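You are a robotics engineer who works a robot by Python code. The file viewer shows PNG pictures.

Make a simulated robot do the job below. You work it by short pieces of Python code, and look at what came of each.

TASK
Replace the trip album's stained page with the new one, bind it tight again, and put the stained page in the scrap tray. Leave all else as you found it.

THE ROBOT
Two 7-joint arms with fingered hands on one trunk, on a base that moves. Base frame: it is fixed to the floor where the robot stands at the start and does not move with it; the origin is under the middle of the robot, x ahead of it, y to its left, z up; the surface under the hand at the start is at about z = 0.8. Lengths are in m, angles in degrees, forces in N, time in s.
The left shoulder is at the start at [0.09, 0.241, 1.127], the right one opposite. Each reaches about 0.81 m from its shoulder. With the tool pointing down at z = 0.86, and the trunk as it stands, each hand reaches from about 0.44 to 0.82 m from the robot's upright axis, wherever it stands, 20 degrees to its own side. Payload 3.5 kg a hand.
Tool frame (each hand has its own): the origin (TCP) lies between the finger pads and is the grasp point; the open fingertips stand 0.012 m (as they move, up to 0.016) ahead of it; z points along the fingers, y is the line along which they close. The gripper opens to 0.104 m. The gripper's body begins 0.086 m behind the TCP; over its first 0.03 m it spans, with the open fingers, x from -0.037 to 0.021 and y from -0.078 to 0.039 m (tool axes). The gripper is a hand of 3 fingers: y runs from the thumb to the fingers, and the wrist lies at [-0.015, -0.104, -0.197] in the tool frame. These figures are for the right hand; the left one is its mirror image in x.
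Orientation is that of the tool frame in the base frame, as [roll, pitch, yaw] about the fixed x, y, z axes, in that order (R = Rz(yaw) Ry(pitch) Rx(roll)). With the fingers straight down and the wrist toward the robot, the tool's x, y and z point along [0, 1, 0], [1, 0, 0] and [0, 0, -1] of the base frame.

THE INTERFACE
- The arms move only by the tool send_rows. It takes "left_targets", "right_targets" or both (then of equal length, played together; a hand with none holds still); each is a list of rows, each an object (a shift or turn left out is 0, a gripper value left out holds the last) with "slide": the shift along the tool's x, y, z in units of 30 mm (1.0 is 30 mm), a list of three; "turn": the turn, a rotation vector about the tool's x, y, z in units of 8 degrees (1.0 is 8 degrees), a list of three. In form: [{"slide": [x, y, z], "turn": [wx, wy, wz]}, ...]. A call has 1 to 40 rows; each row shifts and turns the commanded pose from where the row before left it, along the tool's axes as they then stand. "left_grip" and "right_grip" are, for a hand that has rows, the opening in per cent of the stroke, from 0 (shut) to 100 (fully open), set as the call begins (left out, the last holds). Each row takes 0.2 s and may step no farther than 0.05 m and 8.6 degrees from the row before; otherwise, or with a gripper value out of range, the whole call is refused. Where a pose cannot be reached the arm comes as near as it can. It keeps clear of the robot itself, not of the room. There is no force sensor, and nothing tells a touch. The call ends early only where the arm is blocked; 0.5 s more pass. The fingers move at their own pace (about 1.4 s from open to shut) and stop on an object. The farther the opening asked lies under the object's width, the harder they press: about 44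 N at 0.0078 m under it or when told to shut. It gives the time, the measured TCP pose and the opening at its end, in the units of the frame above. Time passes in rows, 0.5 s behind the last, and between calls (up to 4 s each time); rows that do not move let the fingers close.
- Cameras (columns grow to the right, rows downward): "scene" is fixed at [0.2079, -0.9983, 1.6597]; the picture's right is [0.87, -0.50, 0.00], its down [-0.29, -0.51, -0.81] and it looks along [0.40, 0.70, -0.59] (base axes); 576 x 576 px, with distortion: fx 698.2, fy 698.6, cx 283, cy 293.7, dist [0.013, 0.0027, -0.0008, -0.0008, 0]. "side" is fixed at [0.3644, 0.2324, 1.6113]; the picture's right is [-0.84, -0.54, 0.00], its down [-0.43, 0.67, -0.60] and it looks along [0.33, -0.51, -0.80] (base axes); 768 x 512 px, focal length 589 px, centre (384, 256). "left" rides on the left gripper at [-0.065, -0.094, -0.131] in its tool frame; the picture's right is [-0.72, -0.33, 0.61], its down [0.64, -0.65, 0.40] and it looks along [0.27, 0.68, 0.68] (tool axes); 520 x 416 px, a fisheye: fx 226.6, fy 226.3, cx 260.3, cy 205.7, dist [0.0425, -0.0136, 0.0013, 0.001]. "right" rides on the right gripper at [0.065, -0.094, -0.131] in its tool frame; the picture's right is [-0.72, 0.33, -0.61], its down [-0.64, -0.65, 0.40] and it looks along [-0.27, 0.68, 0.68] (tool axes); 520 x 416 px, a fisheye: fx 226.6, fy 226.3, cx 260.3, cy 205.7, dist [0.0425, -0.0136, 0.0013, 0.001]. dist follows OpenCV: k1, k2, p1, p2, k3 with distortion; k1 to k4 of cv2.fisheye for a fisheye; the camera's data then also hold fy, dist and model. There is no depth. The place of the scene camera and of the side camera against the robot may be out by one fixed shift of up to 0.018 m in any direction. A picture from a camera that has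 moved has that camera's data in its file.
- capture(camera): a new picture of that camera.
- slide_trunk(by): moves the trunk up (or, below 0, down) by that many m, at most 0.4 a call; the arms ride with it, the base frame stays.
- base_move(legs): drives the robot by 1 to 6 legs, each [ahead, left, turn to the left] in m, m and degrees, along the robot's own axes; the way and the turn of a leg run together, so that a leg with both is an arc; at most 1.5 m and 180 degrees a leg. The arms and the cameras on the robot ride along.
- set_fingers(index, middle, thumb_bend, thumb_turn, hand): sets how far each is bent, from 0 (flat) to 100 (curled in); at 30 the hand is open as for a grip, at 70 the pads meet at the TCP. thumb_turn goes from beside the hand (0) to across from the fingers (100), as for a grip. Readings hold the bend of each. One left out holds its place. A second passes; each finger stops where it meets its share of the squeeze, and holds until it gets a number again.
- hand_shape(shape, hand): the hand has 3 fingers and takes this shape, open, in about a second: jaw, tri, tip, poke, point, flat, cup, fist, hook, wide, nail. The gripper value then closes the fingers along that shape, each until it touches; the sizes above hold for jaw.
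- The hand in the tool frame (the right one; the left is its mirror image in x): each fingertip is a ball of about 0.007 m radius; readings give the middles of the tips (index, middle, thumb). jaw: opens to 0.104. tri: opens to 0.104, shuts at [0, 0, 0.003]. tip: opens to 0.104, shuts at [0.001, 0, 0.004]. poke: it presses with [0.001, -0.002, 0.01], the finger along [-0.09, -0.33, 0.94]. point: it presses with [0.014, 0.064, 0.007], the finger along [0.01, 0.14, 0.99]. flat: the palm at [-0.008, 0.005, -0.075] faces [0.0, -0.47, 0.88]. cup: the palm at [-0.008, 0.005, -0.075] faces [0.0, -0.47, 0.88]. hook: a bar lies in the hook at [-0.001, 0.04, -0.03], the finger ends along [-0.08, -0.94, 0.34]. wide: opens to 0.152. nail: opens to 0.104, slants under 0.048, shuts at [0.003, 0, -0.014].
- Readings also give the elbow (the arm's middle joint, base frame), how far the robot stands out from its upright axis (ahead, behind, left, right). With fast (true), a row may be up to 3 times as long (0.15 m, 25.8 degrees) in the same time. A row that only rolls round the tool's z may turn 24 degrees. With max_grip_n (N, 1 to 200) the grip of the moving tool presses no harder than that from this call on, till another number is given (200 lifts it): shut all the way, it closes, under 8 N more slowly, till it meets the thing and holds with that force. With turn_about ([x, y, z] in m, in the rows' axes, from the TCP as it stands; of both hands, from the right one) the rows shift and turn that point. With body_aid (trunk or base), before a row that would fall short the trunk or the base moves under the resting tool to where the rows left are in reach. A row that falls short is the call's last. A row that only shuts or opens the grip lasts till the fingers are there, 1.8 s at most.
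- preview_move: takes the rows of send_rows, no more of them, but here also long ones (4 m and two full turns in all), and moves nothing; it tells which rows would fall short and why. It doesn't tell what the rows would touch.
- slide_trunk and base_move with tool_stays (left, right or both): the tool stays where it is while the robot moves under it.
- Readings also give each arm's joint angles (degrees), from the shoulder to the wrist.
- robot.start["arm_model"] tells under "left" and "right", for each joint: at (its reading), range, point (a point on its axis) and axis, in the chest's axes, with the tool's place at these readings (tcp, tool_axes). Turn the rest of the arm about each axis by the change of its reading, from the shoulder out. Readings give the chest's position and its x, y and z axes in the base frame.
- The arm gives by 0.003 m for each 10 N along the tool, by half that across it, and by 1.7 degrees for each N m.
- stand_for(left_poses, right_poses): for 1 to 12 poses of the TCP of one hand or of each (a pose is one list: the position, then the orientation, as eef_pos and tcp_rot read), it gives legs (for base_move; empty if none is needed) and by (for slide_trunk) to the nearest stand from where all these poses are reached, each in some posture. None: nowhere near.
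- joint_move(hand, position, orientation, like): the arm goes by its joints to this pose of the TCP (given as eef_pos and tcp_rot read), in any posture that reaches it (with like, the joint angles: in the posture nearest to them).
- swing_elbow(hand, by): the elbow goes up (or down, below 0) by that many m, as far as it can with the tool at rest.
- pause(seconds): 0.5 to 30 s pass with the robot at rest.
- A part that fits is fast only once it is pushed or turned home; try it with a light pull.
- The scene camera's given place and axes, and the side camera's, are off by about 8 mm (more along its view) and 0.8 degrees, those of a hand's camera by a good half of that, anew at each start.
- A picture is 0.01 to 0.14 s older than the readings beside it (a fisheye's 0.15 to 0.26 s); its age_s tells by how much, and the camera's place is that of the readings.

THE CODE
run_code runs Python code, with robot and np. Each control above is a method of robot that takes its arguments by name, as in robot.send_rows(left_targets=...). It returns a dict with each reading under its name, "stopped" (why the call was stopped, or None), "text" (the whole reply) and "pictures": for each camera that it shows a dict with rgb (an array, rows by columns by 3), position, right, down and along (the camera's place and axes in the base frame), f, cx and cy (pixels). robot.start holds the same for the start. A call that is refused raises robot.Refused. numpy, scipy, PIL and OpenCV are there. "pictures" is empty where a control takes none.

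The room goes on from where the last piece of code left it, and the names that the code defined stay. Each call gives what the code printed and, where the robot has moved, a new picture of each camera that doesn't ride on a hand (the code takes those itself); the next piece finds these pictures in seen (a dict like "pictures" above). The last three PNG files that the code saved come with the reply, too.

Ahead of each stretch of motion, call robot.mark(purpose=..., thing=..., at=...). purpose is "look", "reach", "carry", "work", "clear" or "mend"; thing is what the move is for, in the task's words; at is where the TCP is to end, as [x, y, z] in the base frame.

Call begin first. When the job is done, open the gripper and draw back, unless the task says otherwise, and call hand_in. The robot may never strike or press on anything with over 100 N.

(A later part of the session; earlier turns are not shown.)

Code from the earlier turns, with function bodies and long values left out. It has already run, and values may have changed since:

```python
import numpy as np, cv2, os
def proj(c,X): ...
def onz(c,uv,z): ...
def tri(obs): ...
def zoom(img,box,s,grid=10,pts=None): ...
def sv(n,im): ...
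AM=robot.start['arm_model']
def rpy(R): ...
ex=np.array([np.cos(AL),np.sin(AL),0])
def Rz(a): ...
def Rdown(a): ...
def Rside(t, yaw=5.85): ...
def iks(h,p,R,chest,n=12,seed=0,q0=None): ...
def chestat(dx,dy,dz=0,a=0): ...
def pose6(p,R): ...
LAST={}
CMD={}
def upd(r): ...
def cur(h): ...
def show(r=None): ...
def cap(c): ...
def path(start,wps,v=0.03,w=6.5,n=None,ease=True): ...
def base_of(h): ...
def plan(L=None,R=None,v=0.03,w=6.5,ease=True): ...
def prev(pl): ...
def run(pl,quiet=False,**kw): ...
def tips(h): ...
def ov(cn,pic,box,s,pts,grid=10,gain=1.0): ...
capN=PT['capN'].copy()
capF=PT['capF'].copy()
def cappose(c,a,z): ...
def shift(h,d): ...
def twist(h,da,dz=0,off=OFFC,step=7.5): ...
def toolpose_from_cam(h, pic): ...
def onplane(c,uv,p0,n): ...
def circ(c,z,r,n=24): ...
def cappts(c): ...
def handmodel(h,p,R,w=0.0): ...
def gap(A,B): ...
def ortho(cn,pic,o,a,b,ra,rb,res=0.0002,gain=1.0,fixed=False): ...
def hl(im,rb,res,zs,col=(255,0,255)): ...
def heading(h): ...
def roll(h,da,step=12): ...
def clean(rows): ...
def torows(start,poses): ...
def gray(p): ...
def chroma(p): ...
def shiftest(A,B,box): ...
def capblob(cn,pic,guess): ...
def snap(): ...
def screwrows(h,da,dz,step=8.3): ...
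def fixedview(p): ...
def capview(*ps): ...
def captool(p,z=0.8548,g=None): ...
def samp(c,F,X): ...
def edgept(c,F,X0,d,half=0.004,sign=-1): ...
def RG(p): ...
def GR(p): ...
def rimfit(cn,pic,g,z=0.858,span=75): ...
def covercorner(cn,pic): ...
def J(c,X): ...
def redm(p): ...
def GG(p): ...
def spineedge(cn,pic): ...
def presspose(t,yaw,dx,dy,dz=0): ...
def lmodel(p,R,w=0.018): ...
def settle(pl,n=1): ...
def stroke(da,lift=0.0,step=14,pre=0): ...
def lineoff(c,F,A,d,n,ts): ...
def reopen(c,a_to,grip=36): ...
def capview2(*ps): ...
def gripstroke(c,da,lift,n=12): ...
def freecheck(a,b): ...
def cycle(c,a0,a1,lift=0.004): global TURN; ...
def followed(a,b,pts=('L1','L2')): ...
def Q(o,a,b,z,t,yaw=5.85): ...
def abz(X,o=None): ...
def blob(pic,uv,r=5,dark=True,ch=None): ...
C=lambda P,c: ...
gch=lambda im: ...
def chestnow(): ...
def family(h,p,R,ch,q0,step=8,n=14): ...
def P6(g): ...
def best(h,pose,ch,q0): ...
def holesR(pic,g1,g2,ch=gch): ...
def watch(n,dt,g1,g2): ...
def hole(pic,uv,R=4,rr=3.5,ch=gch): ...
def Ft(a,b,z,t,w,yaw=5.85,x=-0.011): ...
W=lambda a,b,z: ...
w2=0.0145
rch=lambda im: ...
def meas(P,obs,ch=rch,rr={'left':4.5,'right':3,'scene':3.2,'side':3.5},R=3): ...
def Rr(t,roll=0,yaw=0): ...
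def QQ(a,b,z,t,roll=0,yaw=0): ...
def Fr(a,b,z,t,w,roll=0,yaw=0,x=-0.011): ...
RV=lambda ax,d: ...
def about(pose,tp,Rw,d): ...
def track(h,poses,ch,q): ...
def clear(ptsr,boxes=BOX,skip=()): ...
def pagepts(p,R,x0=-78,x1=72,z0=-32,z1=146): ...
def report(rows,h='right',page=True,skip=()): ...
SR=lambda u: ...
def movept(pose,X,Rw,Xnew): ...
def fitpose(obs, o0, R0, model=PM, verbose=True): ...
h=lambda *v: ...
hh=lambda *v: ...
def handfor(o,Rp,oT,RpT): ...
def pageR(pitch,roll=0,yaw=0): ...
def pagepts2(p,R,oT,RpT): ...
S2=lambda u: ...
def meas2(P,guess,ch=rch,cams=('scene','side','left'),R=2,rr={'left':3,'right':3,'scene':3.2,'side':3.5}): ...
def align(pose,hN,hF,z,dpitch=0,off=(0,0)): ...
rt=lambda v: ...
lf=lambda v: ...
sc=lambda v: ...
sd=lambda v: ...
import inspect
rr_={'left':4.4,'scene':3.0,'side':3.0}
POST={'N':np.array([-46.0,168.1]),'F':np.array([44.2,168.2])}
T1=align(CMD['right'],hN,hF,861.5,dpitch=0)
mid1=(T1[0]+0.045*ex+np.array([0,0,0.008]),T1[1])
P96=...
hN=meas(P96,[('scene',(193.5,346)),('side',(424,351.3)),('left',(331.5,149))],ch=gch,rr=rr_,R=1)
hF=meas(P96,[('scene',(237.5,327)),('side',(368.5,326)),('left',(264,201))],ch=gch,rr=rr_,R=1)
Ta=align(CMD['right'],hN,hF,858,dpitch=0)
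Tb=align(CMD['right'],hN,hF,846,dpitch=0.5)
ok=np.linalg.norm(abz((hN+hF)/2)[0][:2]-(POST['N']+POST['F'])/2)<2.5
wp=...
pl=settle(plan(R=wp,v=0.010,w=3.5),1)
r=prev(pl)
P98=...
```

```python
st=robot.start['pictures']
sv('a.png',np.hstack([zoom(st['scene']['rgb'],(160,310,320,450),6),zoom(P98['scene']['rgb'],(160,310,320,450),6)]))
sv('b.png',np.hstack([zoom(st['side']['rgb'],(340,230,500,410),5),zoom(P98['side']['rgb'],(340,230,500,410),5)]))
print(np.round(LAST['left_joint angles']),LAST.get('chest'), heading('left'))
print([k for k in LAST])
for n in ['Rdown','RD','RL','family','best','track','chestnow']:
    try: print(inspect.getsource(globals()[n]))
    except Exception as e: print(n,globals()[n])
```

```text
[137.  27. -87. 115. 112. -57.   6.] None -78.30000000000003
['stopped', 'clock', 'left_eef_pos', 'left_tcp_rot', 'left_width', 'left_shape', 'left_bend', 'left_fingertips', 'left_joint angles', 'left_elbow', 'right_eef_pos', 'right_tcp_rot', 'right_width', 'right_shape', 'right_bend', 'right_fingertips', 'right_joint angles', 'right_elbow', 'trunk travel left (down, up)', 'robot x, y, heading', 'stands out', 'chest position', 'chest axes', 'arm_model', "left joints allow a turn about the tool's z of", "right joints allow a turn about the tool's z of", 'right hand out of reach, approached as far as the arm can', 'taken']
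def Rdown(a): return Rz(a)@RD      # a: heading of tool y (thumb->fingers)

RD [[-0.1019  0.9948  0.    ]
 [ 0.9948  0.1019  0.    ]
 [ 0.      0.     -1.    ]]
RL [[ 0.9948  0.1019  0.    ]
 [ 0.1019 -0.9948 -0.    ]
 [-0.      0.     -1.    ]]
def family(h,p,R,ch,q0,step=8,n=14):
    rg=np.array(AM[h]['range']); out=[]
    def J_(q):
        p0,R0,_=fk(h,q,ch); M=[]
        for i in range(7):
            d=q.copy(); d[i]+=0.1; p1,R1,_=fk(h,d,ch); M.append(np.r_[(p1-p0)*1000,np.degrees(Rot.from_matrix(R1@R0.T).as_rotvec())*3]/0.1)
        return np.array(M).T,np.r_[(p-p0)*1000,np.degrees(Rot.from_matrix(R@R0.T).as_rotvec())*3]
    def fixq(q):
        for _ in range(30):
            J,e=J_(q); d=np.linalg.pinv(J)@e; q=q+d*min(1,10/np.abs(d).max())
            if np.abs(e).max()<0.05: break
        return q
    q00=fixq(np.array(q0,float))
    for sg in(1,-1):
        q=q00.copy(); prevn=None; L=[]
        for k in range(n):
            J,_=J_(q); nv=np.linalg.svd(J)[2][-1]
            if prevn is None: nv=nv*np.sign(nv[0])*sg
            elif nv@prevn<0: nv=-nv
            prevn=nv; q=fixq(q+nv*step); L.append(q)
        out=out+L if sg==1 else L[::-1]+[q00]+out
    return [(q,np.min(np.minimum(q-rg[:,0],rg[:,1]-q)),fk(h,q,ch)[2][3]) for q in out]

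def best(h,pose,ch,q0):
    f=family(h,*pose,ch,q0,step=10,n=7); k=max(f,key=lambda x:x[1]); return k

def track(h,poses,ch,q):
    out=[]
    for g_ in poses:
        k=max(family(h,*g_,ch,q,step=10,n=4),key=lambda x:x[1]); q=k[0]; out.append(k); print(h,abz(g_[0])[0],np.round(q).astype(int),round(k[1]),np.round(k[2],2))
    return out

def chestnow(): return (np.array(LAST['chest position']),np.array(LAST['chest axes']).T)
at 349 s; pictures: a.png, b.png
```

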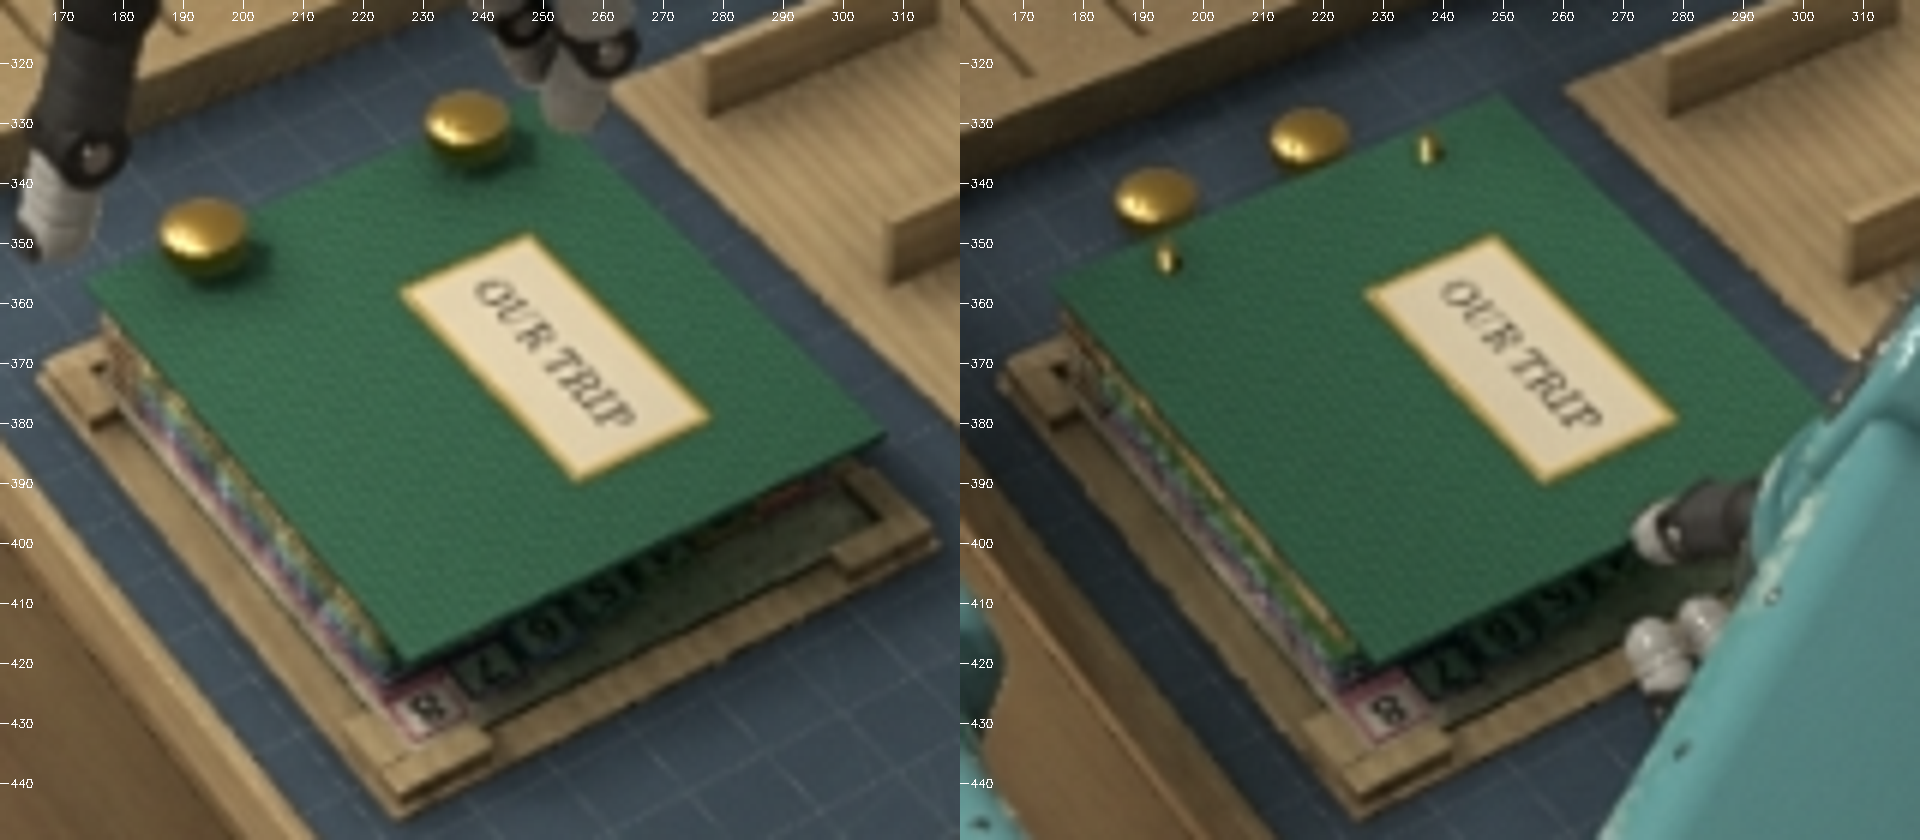

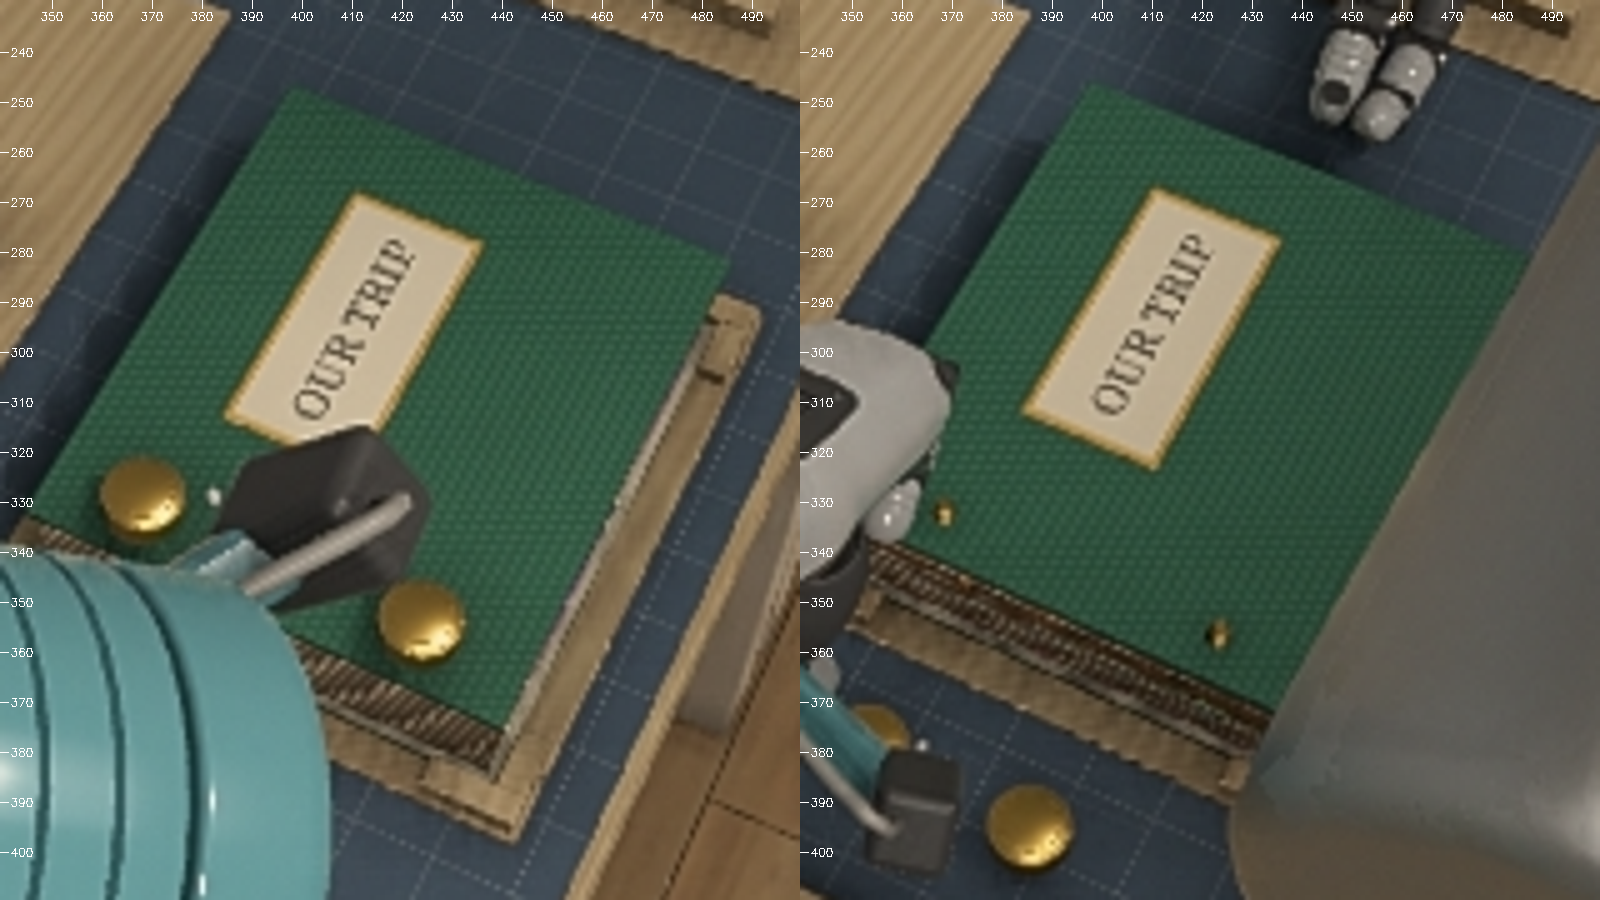

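```python
def RH(hd): return Rdown(hd-5.85)
def prevrange(c,a0,a1):
    st_=base_of('left'); ps=path(st_,[(np.array(c),RH(heading('left')))],0.04,8,ease=False)
    hs=list(np.linspace(heading('left'),a0,int(abs(a0-heading('left'))/15)+2)[1:])+list(np.linspace(a0,a1,int(abs(a1-a0)/15)+2)[1:])
    ps+=[(np.array(c),RH(x)) for x in hs]
    r=robot.preview_move(left_targets=torows(st_,ps)); print(len(ps)-len(hs),np.round(hs).astype(int).tolist()); print(r['text'][:900]); print()
prevrange((0.6045,-0.1188,0.86),45,-160)
prevrange((0.5142,-0.1283,0.86),8,-176)
print(LAST['chest position'],LAST['trunk travel left (down, up)'],LAST["left joints allow a turn about the tool's z of"])
print(np.array(AM['left']['range']))
```

```text
2 [-65, -51, -37, -24, -10, 4, 18, 31, 45, 30, 16, 1, -14, -28, -43, -58, -72, -87, -101, -116, -131, -145, -160]
every row is in reach
left fingertips at the last pose, as now bent (base frame): [[0.58, -0.127, 0.874], [0.612, -0.126, 0.907], [0.63, -0.109, 0.875]]

3 [-64, -50, -35, -21, -6, 8, -6, -20, -34, -49, -63, -77, -91, -105, -119, -134, -148, -162, -176]
every row is in reach
left fingertips at the last pose, as now bent (base frame): [[0.488, -0.129, 0.875], [0.519, -0.137, 0.908], [0.541, -0.125, 0.876]]

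[0.2906, -0.0556, 0.9603] [-0.054, 0.7] [160.0, -190.0]
[[ -66.  170.]
 [ -23.  147.]
 [-147.  147.]
 [   2.  144.]
 [-164.  164.]
 [-115.  115.]
 [-172.  172.]]
at 349 s; pictures: scene, side
```

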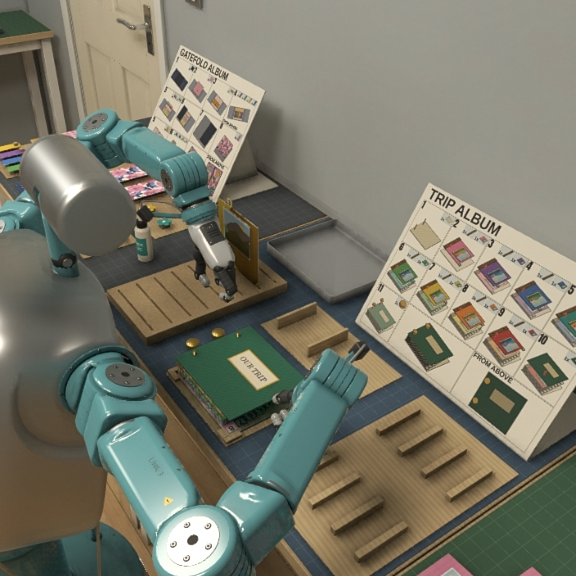

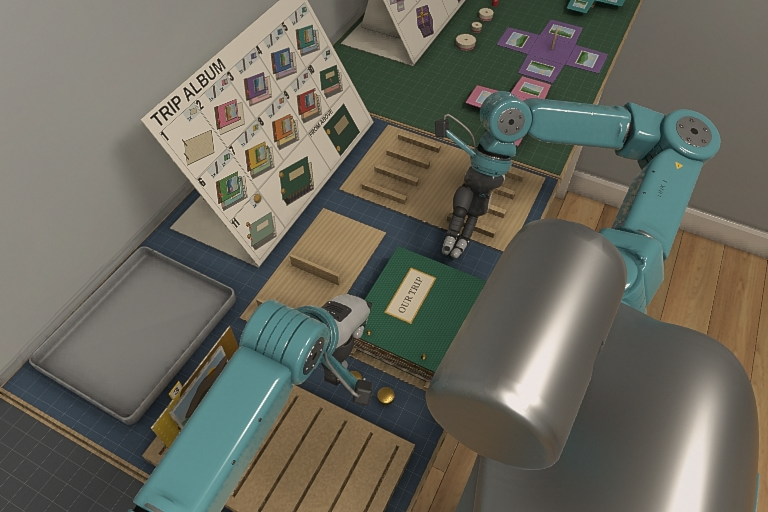

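```python
prevrange((0.6045,-0.1188,0.86),90,-210)
prevrange((0.5142,-0.1283,0.86),60,-220)
print(LAST['left_elbow'],LAST['right_elbow'])
q=np.array(LAST['left_joint angles'],float); ch=chestnow()
for c,hs in (((0.6045,-0.1188,0.86),(-80,-40,0,30,45,0,-40,-80,-120,-160,-180)),((0.5142,-0.1283,0.86),(-80,-40,-10,8,-40,-80,-120,-160,-176))):
    print(hs); o_=track('left',[(np.array(c),RH(x)) for x in hs],ch,q)
```

```text
2 [-64, -50, -36, -22, -8, 6, 20, 34, 48, 62, 76, 90, 76, 61, 47, 33, 19, 4, -10, -24, -39, -53, -67, -81, -96, -110, -124, -139, -153, -167, -181, -196, -210]
left hand would fall short: row 14, 15, 35 (row 14: joint 2, 6 at its end (1 is at the shoulder); short by 0.002 m and 15.0 degrees; no clear posture reaches the last pose from here; it does with the base 0.1 m ahead and 0.0 to the left; it does with the tool turned by [-8.0, -13.0, 0.0] degrees about the base axes; with body_aid the robot looks for a place from which the rows are in reach)
left fingertips at the last pose, as now bent (base frame): [[0.583, -0.105, 0.874], [0.604, -0.129, 0.907], [0.628, -0.132, 0.875]]

3 [-64, -51, -37, -23, -9, 5, 19, 32, 46, 60, 45, 31, 16, 1, -14, -28, -43, -58, -73, -87, -102, -117, -132, -146, -161, -176, -191, -205, -220]
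left hand would fall short: row 13 (row 13: joint 2 at its end (1 is at the shoulder); short by 0.001 m and 3.0 degrees; another posture of the arm reaches the last pose; with body_aid the robot looks for a place from which the rows are in reach)
left fingertips at the last pose, as now bent (base frame): [[0.495, -0.11, 0.875], [0.511, -0.137, 0.908], [0.535, -0.145, 0.876]]

[0.528, 0.325, 1.0681] [0.3378, -0.5953, 0.9823]
(-80, -40, 0, 30, 45, 0, -40, -80, -120, -160, -180)
left [ 43.5 168.8 860. ] [129  15 -86 108 101 -57  10] 36 [0.57 0.26 1.03]
left [ 43.5 168.8 860. ] [142  10 -93 117  81 -63  70] 27 [0.55 0.24 1.1 ]
left [ 43.5 168.8 860. ] [144  -3 -91 111  83 -88 109] 20 [0.55 0.17 1.11]
left [ 43.5 168.8 860. ] [ 147  -13  -93   99   94 -101  131] 10 [0.53 0.12 1.11]
left [ 43.5 168.8 860. ] [ 147  -17  -94   91  100 -106  141] 6 [0.53 0.09 1.1 ]
left [ 43.5 168.8 860. ] [144  -3 -91 111  82 -89 109] 20 [0.55 0.17 1.1 ]
left [ 43.5 168.8 860. ] [142  10 -93 117  81 -63  70] 27 [0.55 0.24 1.09]
left [ 43.5 168.8 860. ] [130  15 -87 108 102 -55  10] 36 [0.56 0.26 1.04]
left [ 43.5 168.8 860. ] [129   7 -89  88 132 -68 -49] 30 [0.57 0.23 1.03]
left [ 43.5 168.8 860. ] [129  -8 -90  65 141 -95 -90] 15 [0.57 0.15 1.03]
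left [ 43.5 168.8 860. ] [ 132  -16  -95   55  145 -107 -110] 7 [0.56 0.1  1.04]
(-80, -40, -10, 8, -40, -80, -120, -160, -176)
left [-47.3 168.5 860. ] [147  13 -95 124 102 -41  29] 20 [0.53 0.25 1.12]
left [-47.3 168.5 860. ] [153   5 -91 129  84 -62  89] 15 [0.52 0.21 1.14]
left [-47.3 168.5 860. ] [149  -6 -84 123  87 -88 116] 17 [0.53 0.15 1.13]
left [-47.3 168.5 860. ] [158 -12 -88 117  97 -88 130] 11 [0.5  0.12 1.16]
left [-47.3 168.5 860. ] [153   5 -91 129  83 -62  89] 15 [0.52 0.21 1.14]
left [-47.3 168.5 860. ] [145  13 -94 124 100 -43  30] 20 [0.54 0.25 1.11]
left [-47.3 168.5 860. ] [132   9 -87 108 128 -58 -32] 32 [0.57 0.23 1.05]
left [-47.3 168.5 860. ] [129  -3 -86  89 141 -83 -74] 20 [0.58 0.17 1.03]
left [-47.3 168.5 860. ] [132  -9 -90  82 146 -91 -91] 14 [0.57 0.14 1.05]
at 349 s; pictures: scene, side
```

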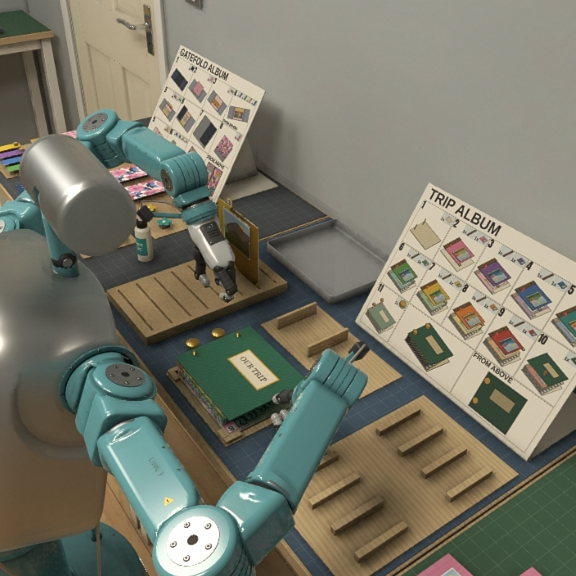

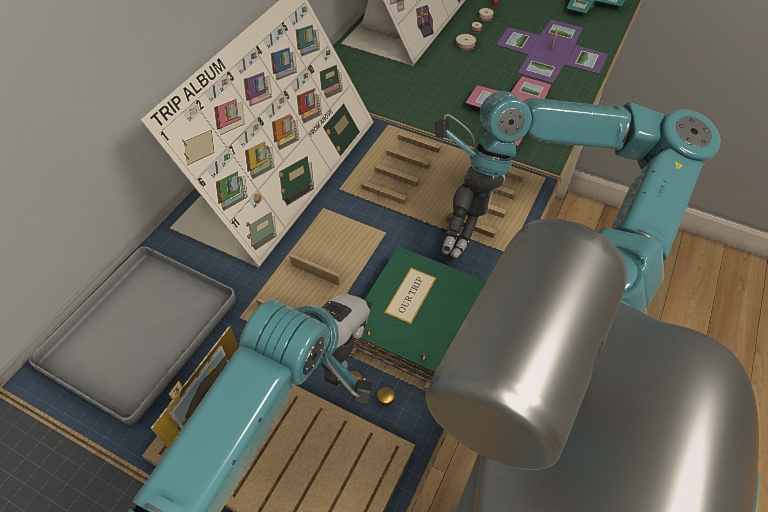

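```python
robot.mark(purpose="reach",thing="the far screw cap",at=[0.59,-0.057,0.812])
r=upd(robot.slide_trunk(by=0.165,tool_stays='both')); print(r['text'][:1800])
for h_ in ('left','right'): print(h_,np.round((cur(h_)[0]-CMD[h_][0])*1000,1),np.round(LAST[h_+'_joint angles']),LAST[h_+'_elbow'])
P99=snap()
sv('a.png',np.hstack([P99['left']['rgb'],P99['right']['rgb']]))
```

```text
clock: 351.9
left_eef_pos: [0.5919, -0.0525, 0.8952]
left_tcp_rot: [-180.0, 0.3, 11.5]
left_width: 0.0372
left_shape: nail
left_bend: [66.0, 93.0, 45.0, 100.0]
left_fingertips: [[-0.0004, 0.0263, -0.0134], [0.0095, -0.0041, -0.0473], [-0.0006, -0.0271, -0.0151]]
left_joint angles: [109.7, 24.6, -104.3, 106.7, 97.6, -40.7, -5.8]
left_elbow: [0.487, 0.3081, 1.1514]
right_eef_pos: [0.5823, -0.3202, 0.8519]
right_tcp_rot: [-112.9, 0.1, 6.1]
right_width: 0.0144
right_shape: jaw
right_bend: [65.0, 65.0, 65.0, 100.0]
right_fingertips: [[0.0063, 0.0143, 0.0034], [-0.0102, 0.0135, 0.0041], [-0.0002, -0.0147, 0.0026]]
right_joint angles: [74.9, 85.4, -80.2, 113.5, 110.6, -63.2, 108.2]
right_elbow: [0.3456, -0.5915, 1.0986]
trunk travel left (down, up): [-0.219, 0.535]
robot x, y, heading: [0.1483, -0.0725, 5.8]
stands out: [0.494, 0.24, 0.403, 0.602]
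chest position: [0.2214, -0.0625, 1.1236]
chest axes: [[0.9739, 0.1007, -0.2032], [-0.1028, 0.9947, 0.0], [0.2022, 0.0209, 0.9791]]
left [ 0.7  0.1 -1.8] [ 110.   25. -104.  107.   98.  -41.   -6.] [0.487, 0.3081, 1.1514]
right [ 2.4 -0.5 -3. ] [ 75.  85. -80. 114. 111. -63. 108.] [0.3456, -0.5915, 1.0986]
left cam-cmd mm [ 1.1 -1.  -0.6] [ 0.09  0.22 -0.33] | right cam-cmd mm [ 0.6 -1.9 -3.2] [-0.07  0.06  0.34] |
at 352 s; pictures: scene, side, a.png
```

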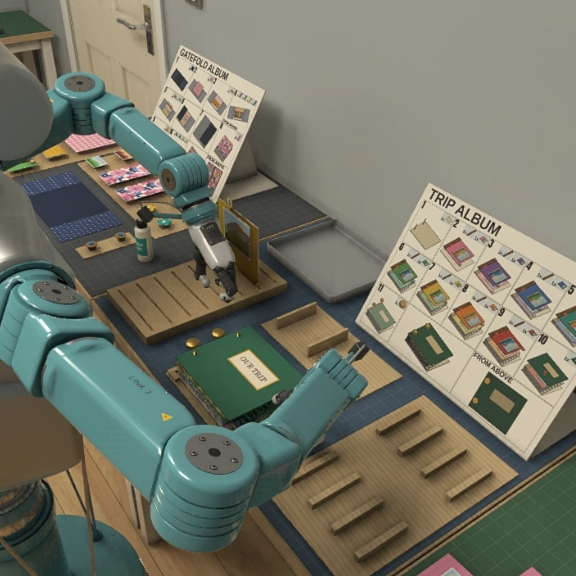

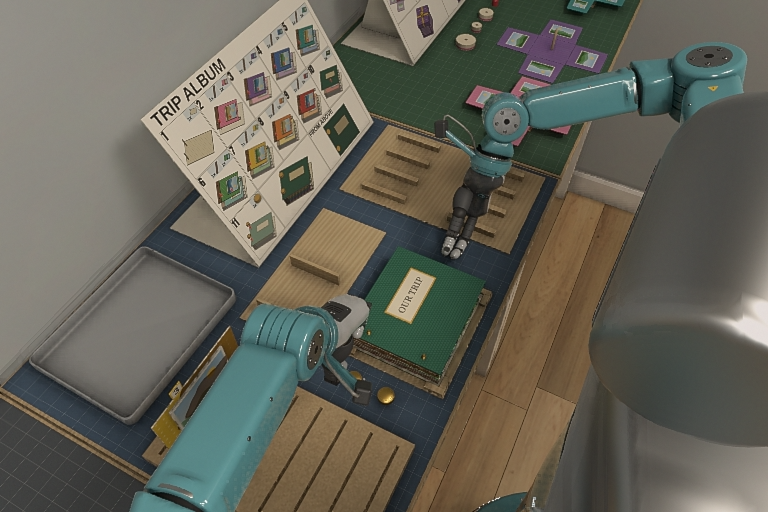

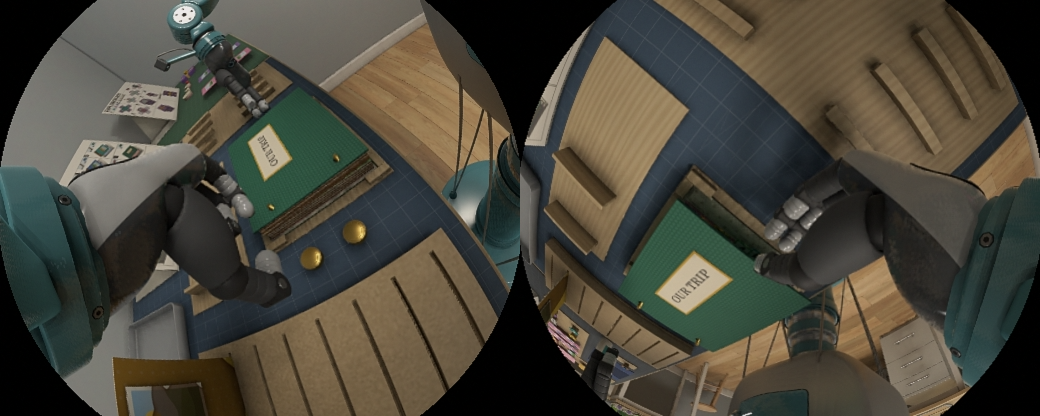

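```python
print(capN, capF if 'capF' in globals() else None)
for nm,g_ in (('N',(0.537,-0.062)),('F',(0.591,-0.056))):
    obs=[]
    for c in ('left','scene','side'):
        try:
            X,uv,n=capblob(c,P99[c],np.array([g_[0],g_[1],0.809])); print(nm,c,X.round(4),uv.round(1),n); obs.append((C(P99,c),uv))
        except Exception as e: print(e)
    X,res=tri(obs if nm=='N' else obs[:2]); print(nm,X.round(4),res)
ims=[]
for k in 'NF':
    row=[]
    for c in ('left','side','scene','right'):
        u=np.round(proj(C(P99,c),W(*POST[k],848))[0]).astype(int)
        row.append(ov(c,P99[c],(u[0]-12,u[1]-12,u[0]+12,u[1]+12),18,[W(*POST[k],z) for z in (844,848,852)],grid=5,gain=1.4))
    ims.append(np.hstack(row))
sv('a.png',np.vstack(ims))
sv('b.png',np.hstack([zoom(P99['left']['rgb'],(290,205,380,280),10),zoom(P99['scene']['rgb'],(175,305,250,380),10)]))
```

```text
[ 0.5163 -0.1281  0.8552] [ 0.6063 -0.1189  0.8546]
N left [ 0.5381 -0.0617  0.809 ] [354.8 231.9] 409
N scene [ 0.5378 -0.0613  0.809 ] [192.  343.3] 89
N side [ 0.5388 -0.0618  0.809 ] [385.5 395.7] 207
N [ 0.5382 -0.0616  0.8093] [[-0.1, 0.0], [0.2, -0.1], [0.3, 0.2]]
F left [ 0.5923 -0.0574  0.809 ] [311.8 258.1] 363
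F scene [ 0.5925 -0.0569  0.809 ] [217.6 333.1] 81
F side [ 0.5935 -0.0661  0.809 ] [356.2 374.7] 34
F [ 0.5923 -0.0573  0.8093] [[-0.0, 0.0], [-0.0, 0.0]]
at 352 s; pictures: a.png, b.png
```

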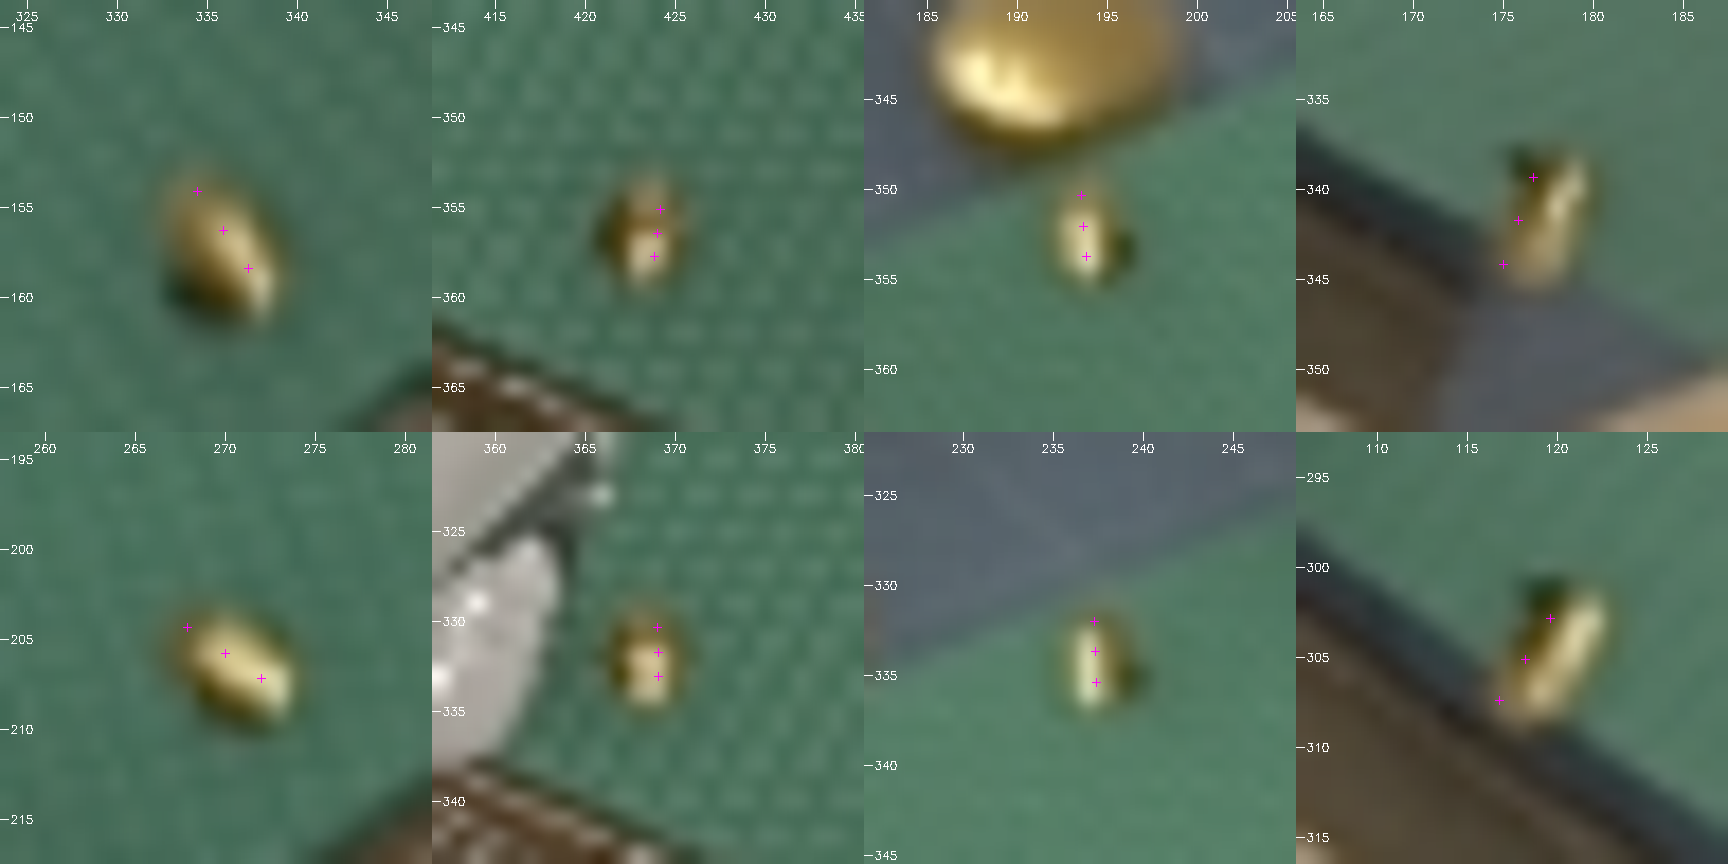

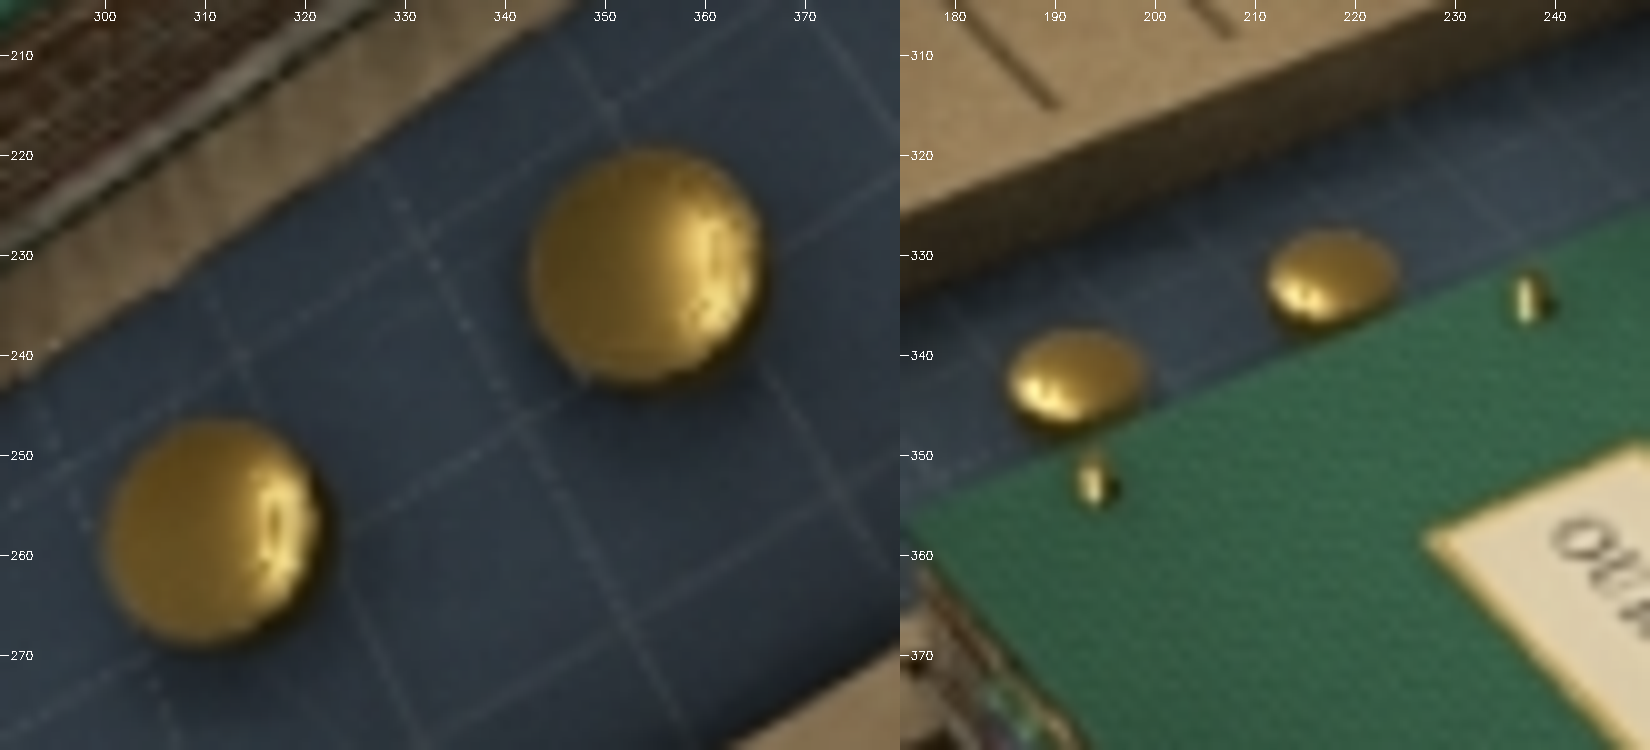

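```python
upd(robot.hand_shape(shape='tip',hand='left'))
cF=np.array([0.5903,-0.0573,0.8125])
pl=settle(plan(L=[(cF+[0,0.001,0.045],RH(-15)),(cF+[0,0,0.018],RH(0))],v=0.014,w=8),1); r=prev(pl)
if 'every row' in r['text']:
    run(pl,left_grip=36)
    P100=snap()
    print(captool(P100,z=0.8093,g=(0.5923,-0.0573)), LAST['left_fingertips'])
    sv('a.png',np.hstack([zoom(P100['left']['rgb'],(200,170,340,310),6),zoom(P100['scene']['rgb'],(160,270,300,410),6)]))
```

```text
13 rows: every row is in reach
left fingertips at the last pose, as now bent (base frame): [[0.649, -0.057, 0.828], [0.587, -0.048, 0.878], [0.531, -0.058, 0.829]]
left pos [ 0.5916 -0.0571  0.8301] err mm [ 1.3  0.2 -0.4] deg [ 0.1  0.4 -0.3] w 0.0375 bend [55.0, 93.0, 55.0, 100.0] q [ 101    8 -108  115   46  -84  109]
left cam-cmd mm [ 1.4  0.3 -0. ] [ 0.07  0.44 -0.27] | right cam-cmd mm [ 0.8 -1.2 -3.1] [-0.1   0.11  0.33] | 
(array([0.0032, 0.0194, 0.021 ]), array([268.8889, 231.0741]), array([ 0.6109, -0.0538,  0.8093])) [[-0.0003, 0.0262, 0.0037], [0.0095, -0.0041, -0.0473], [-0.0004, -0.0269, 0.0025]]
at 356 s; pictures: scene, side, a.png
```

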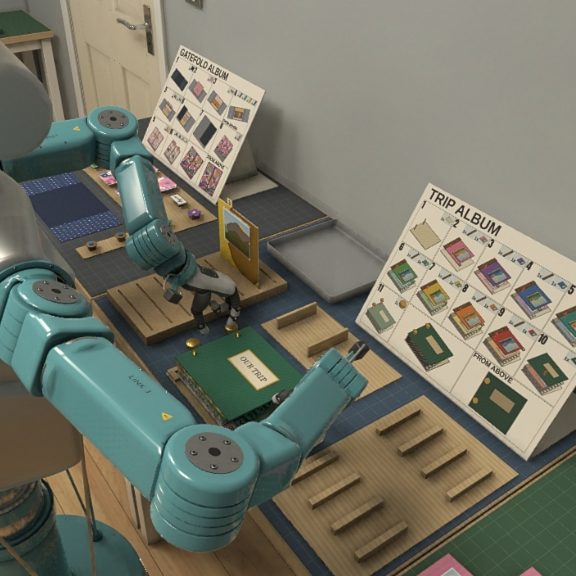

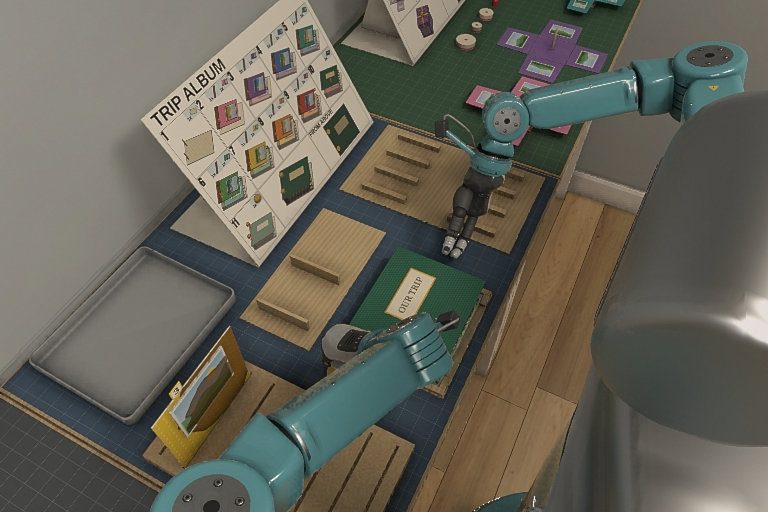

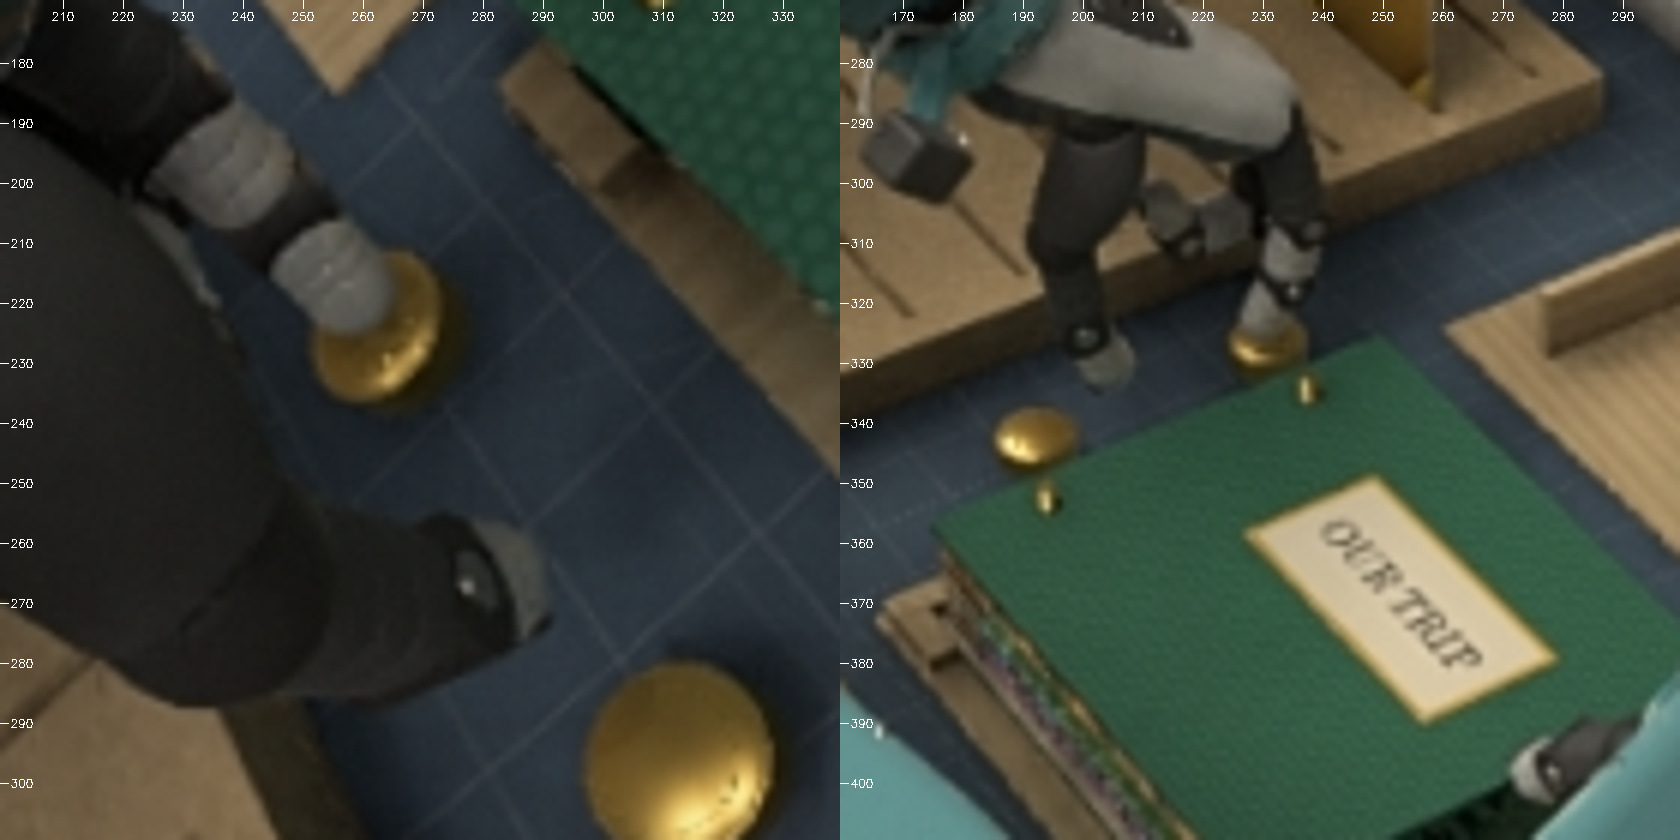

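```python
P101=snap()
X,res=tri([(C(P101,'left'),np.array([263.0,224.2])),(C(P101,'scene'),np.array([230.8,327.8]))]); print(X,res,abz(X))
print(onz(C(P101,'left'),np.array([263.0,224.2]),0.8093),onz(C(P101,'scene'),np.array([230.8,327.8]),0.8093))
print(tips('left'),LAST['chest position'])
an=np.linspace(0,2*np.pi,16,endpoint=False)
X0=onz(C(P101,'left'),np.array([263.0,224.2]),0.8093)
ring=[X0+0.0125*np.array([np.cos(t),np.sin(t),0])+[0,0,0.001] for t in an]
ringN=[np.array([0.5382,-0.0616,0.8103])+0.0125*np.array([np.cos(t),np.sin(t),0]) for t in an]
sv('a.png',np.hstack([ov('left',P101['left'],(230,190,350,320),7,ring+ringN,gain=1.5),ov('scene',P101['scene'],(180,300,250,365),14,ring+ringN,gain=1.3)]))
# anything else changed?
d=np.abs(P101['scene']['rgb'].astype(float)-P99['scene']['rgb'].astype(float)).max(2); d2=np.abs(P101['side']['rgb'].astype(float)-P99['side']['rgb'].astype(float)).max(2)
sv('b.png',np.hstack([np.clip(d*3,0,255).astype(np.uint8)[:512],np.clip(d2*3,0,255).astype(np.uint8)]))
```

```text
left cam-cmd mm [ 1.4  0.3 -0. ] [ 0.07  0.44 -0.27] | right cam-cmd mm [ 0.8 -1.2 -3.1] [-0.1   0.11  0.33] | 
[ 0.6233 -0.0508  0.8065] [[0.5, 0.3], [0.1, -0.3]] [[ 69.1 234.5 806.5]]
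[ 0.6217 -0.0516  0.8093] [ 0.6213 -0.0545  0.8093]
[[ 0.6178 -0.0575  0.8262]
 [ 0.5879 -0.0477  0.8774]
 [ 0.5647 -0.0574  0.8278]] [0.221, -0.0631, 1.1239]
at 356 s; pictures: a.png, b.png
```

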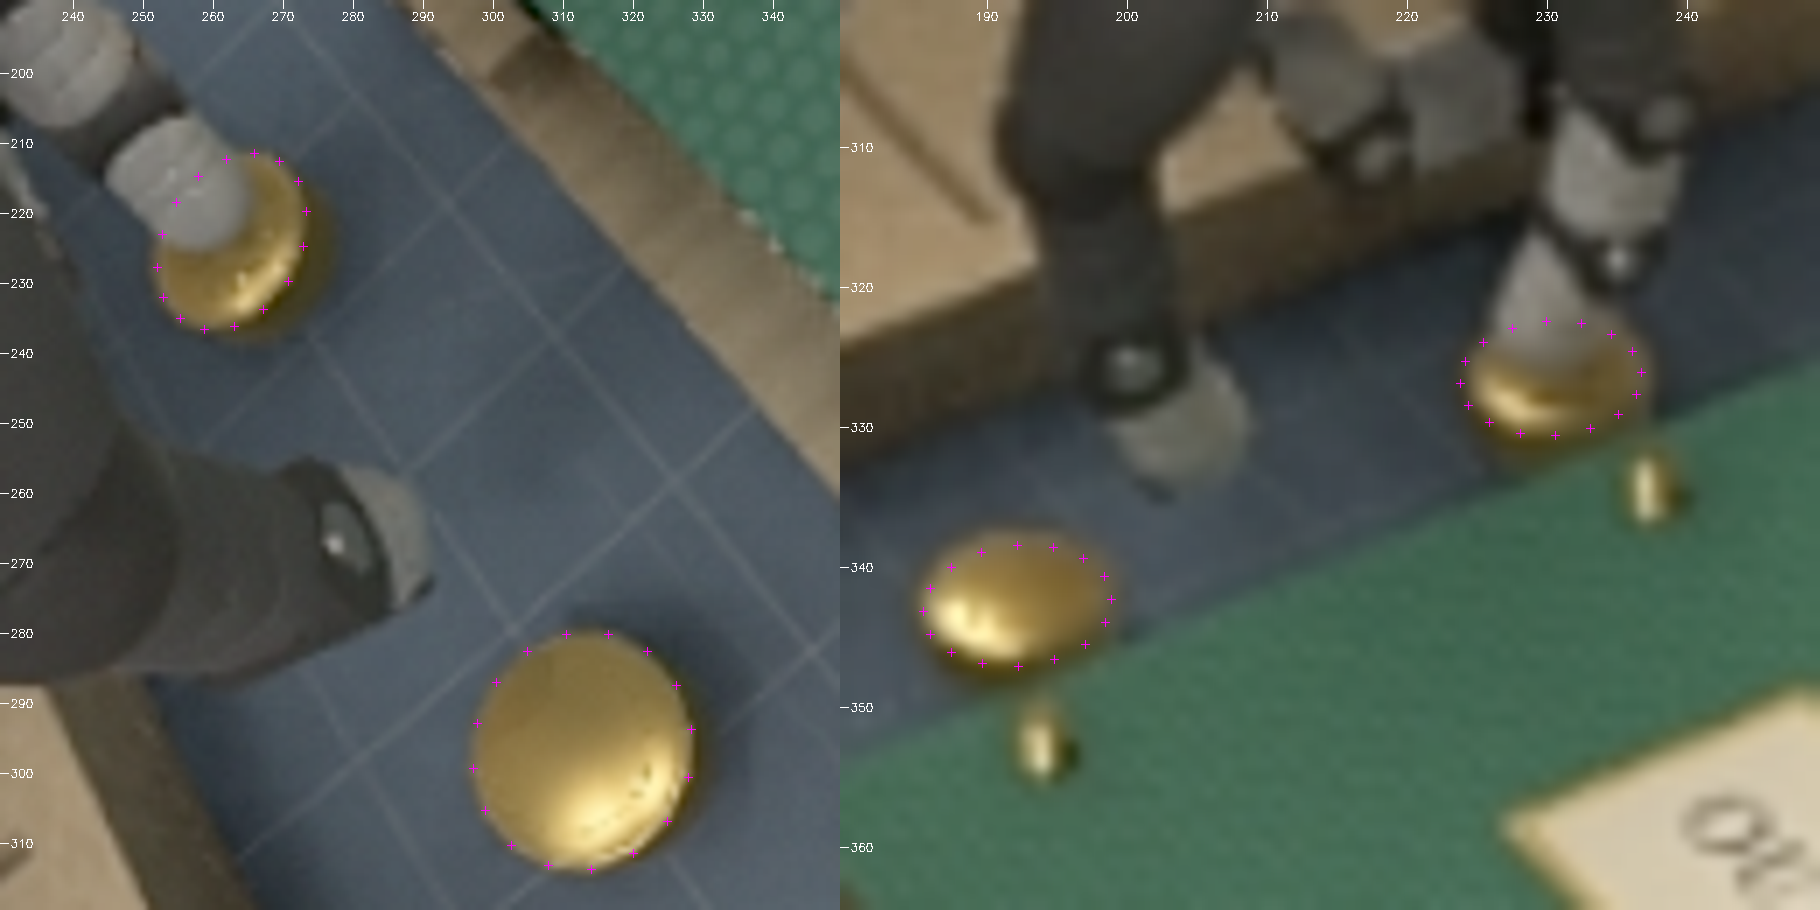

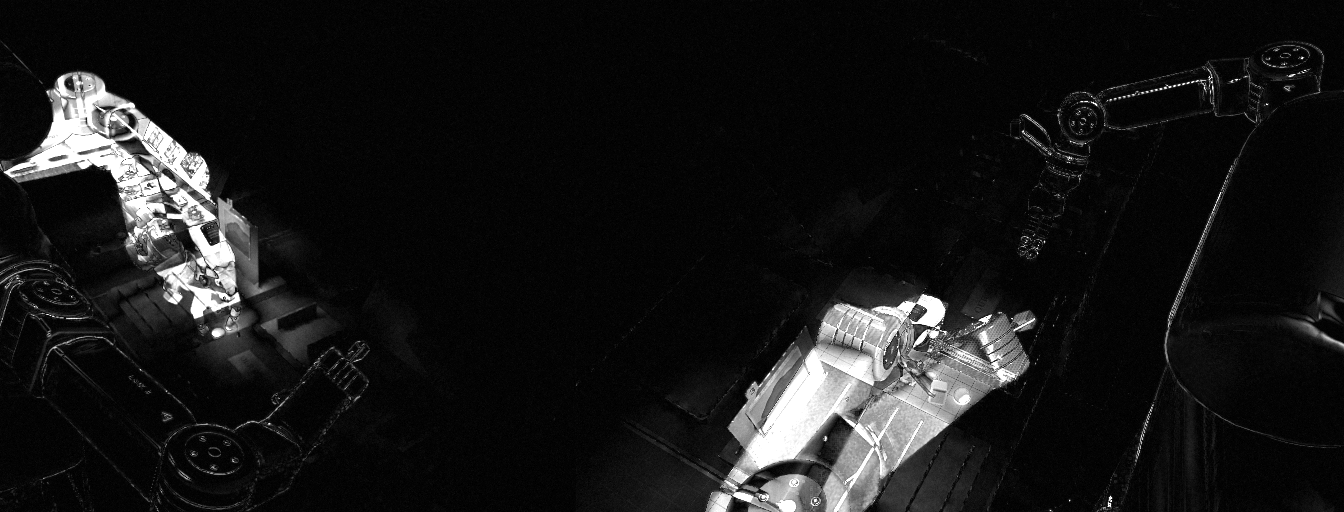

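```python
cF=np.array([0.6198,-0.0523,0.8125])
robot.mark(purpose="reach",thing="the far screw cap",at=cF.tolist())
pl=settle(plan(L=[(cF+[-0.004,-0.001,0.018],RH(0)),(cF+[0,0,0.014],RH(0))],v=0.010,w=8),1); r=prev(pl)
run(pl)
P102=snap()
print(captool(P102,z=0.8093,g=(0.6217,-0.052)))
sv('a.png',np.hstack([zoom(P102['left']['rgb'],(200,170,340,310),6),zoom(P102['scene']['rgb'],(160,270,300,410),6)]))
```

```text
5 rows: every row is in reach
left fingertips at the last pose, as now bent (base frame): [[0.646, -0.052, 0.822], [0.616, -0.043, 0.874], [0.593, -0.052, 0.824]]
left pos [ 0.6216 -0.0523  0.826 ] err mm [ 1.8  0.  -0.5] deg [ 0.   0.5 -0.4] w 0.0375 bend [55.0, 93.0, 55.0, 100.0] q [ 100    9 -108  109   46  -80  104]
left cam-cmd mm [ 1.9 -1.2  1.3] [-0.02  0.45 -0.44] | right cam-cmd mm [ 0.8 -1.3 -3.3] [-0.1   0.11  0.32] | 
(array([0.0008, 0.0019, 0.0185]), array([276.5935, 243.3739]), array([ 0.6235, -0.0527,  0.8093]))
at 357 s; pictures: scene, side, a.png
```

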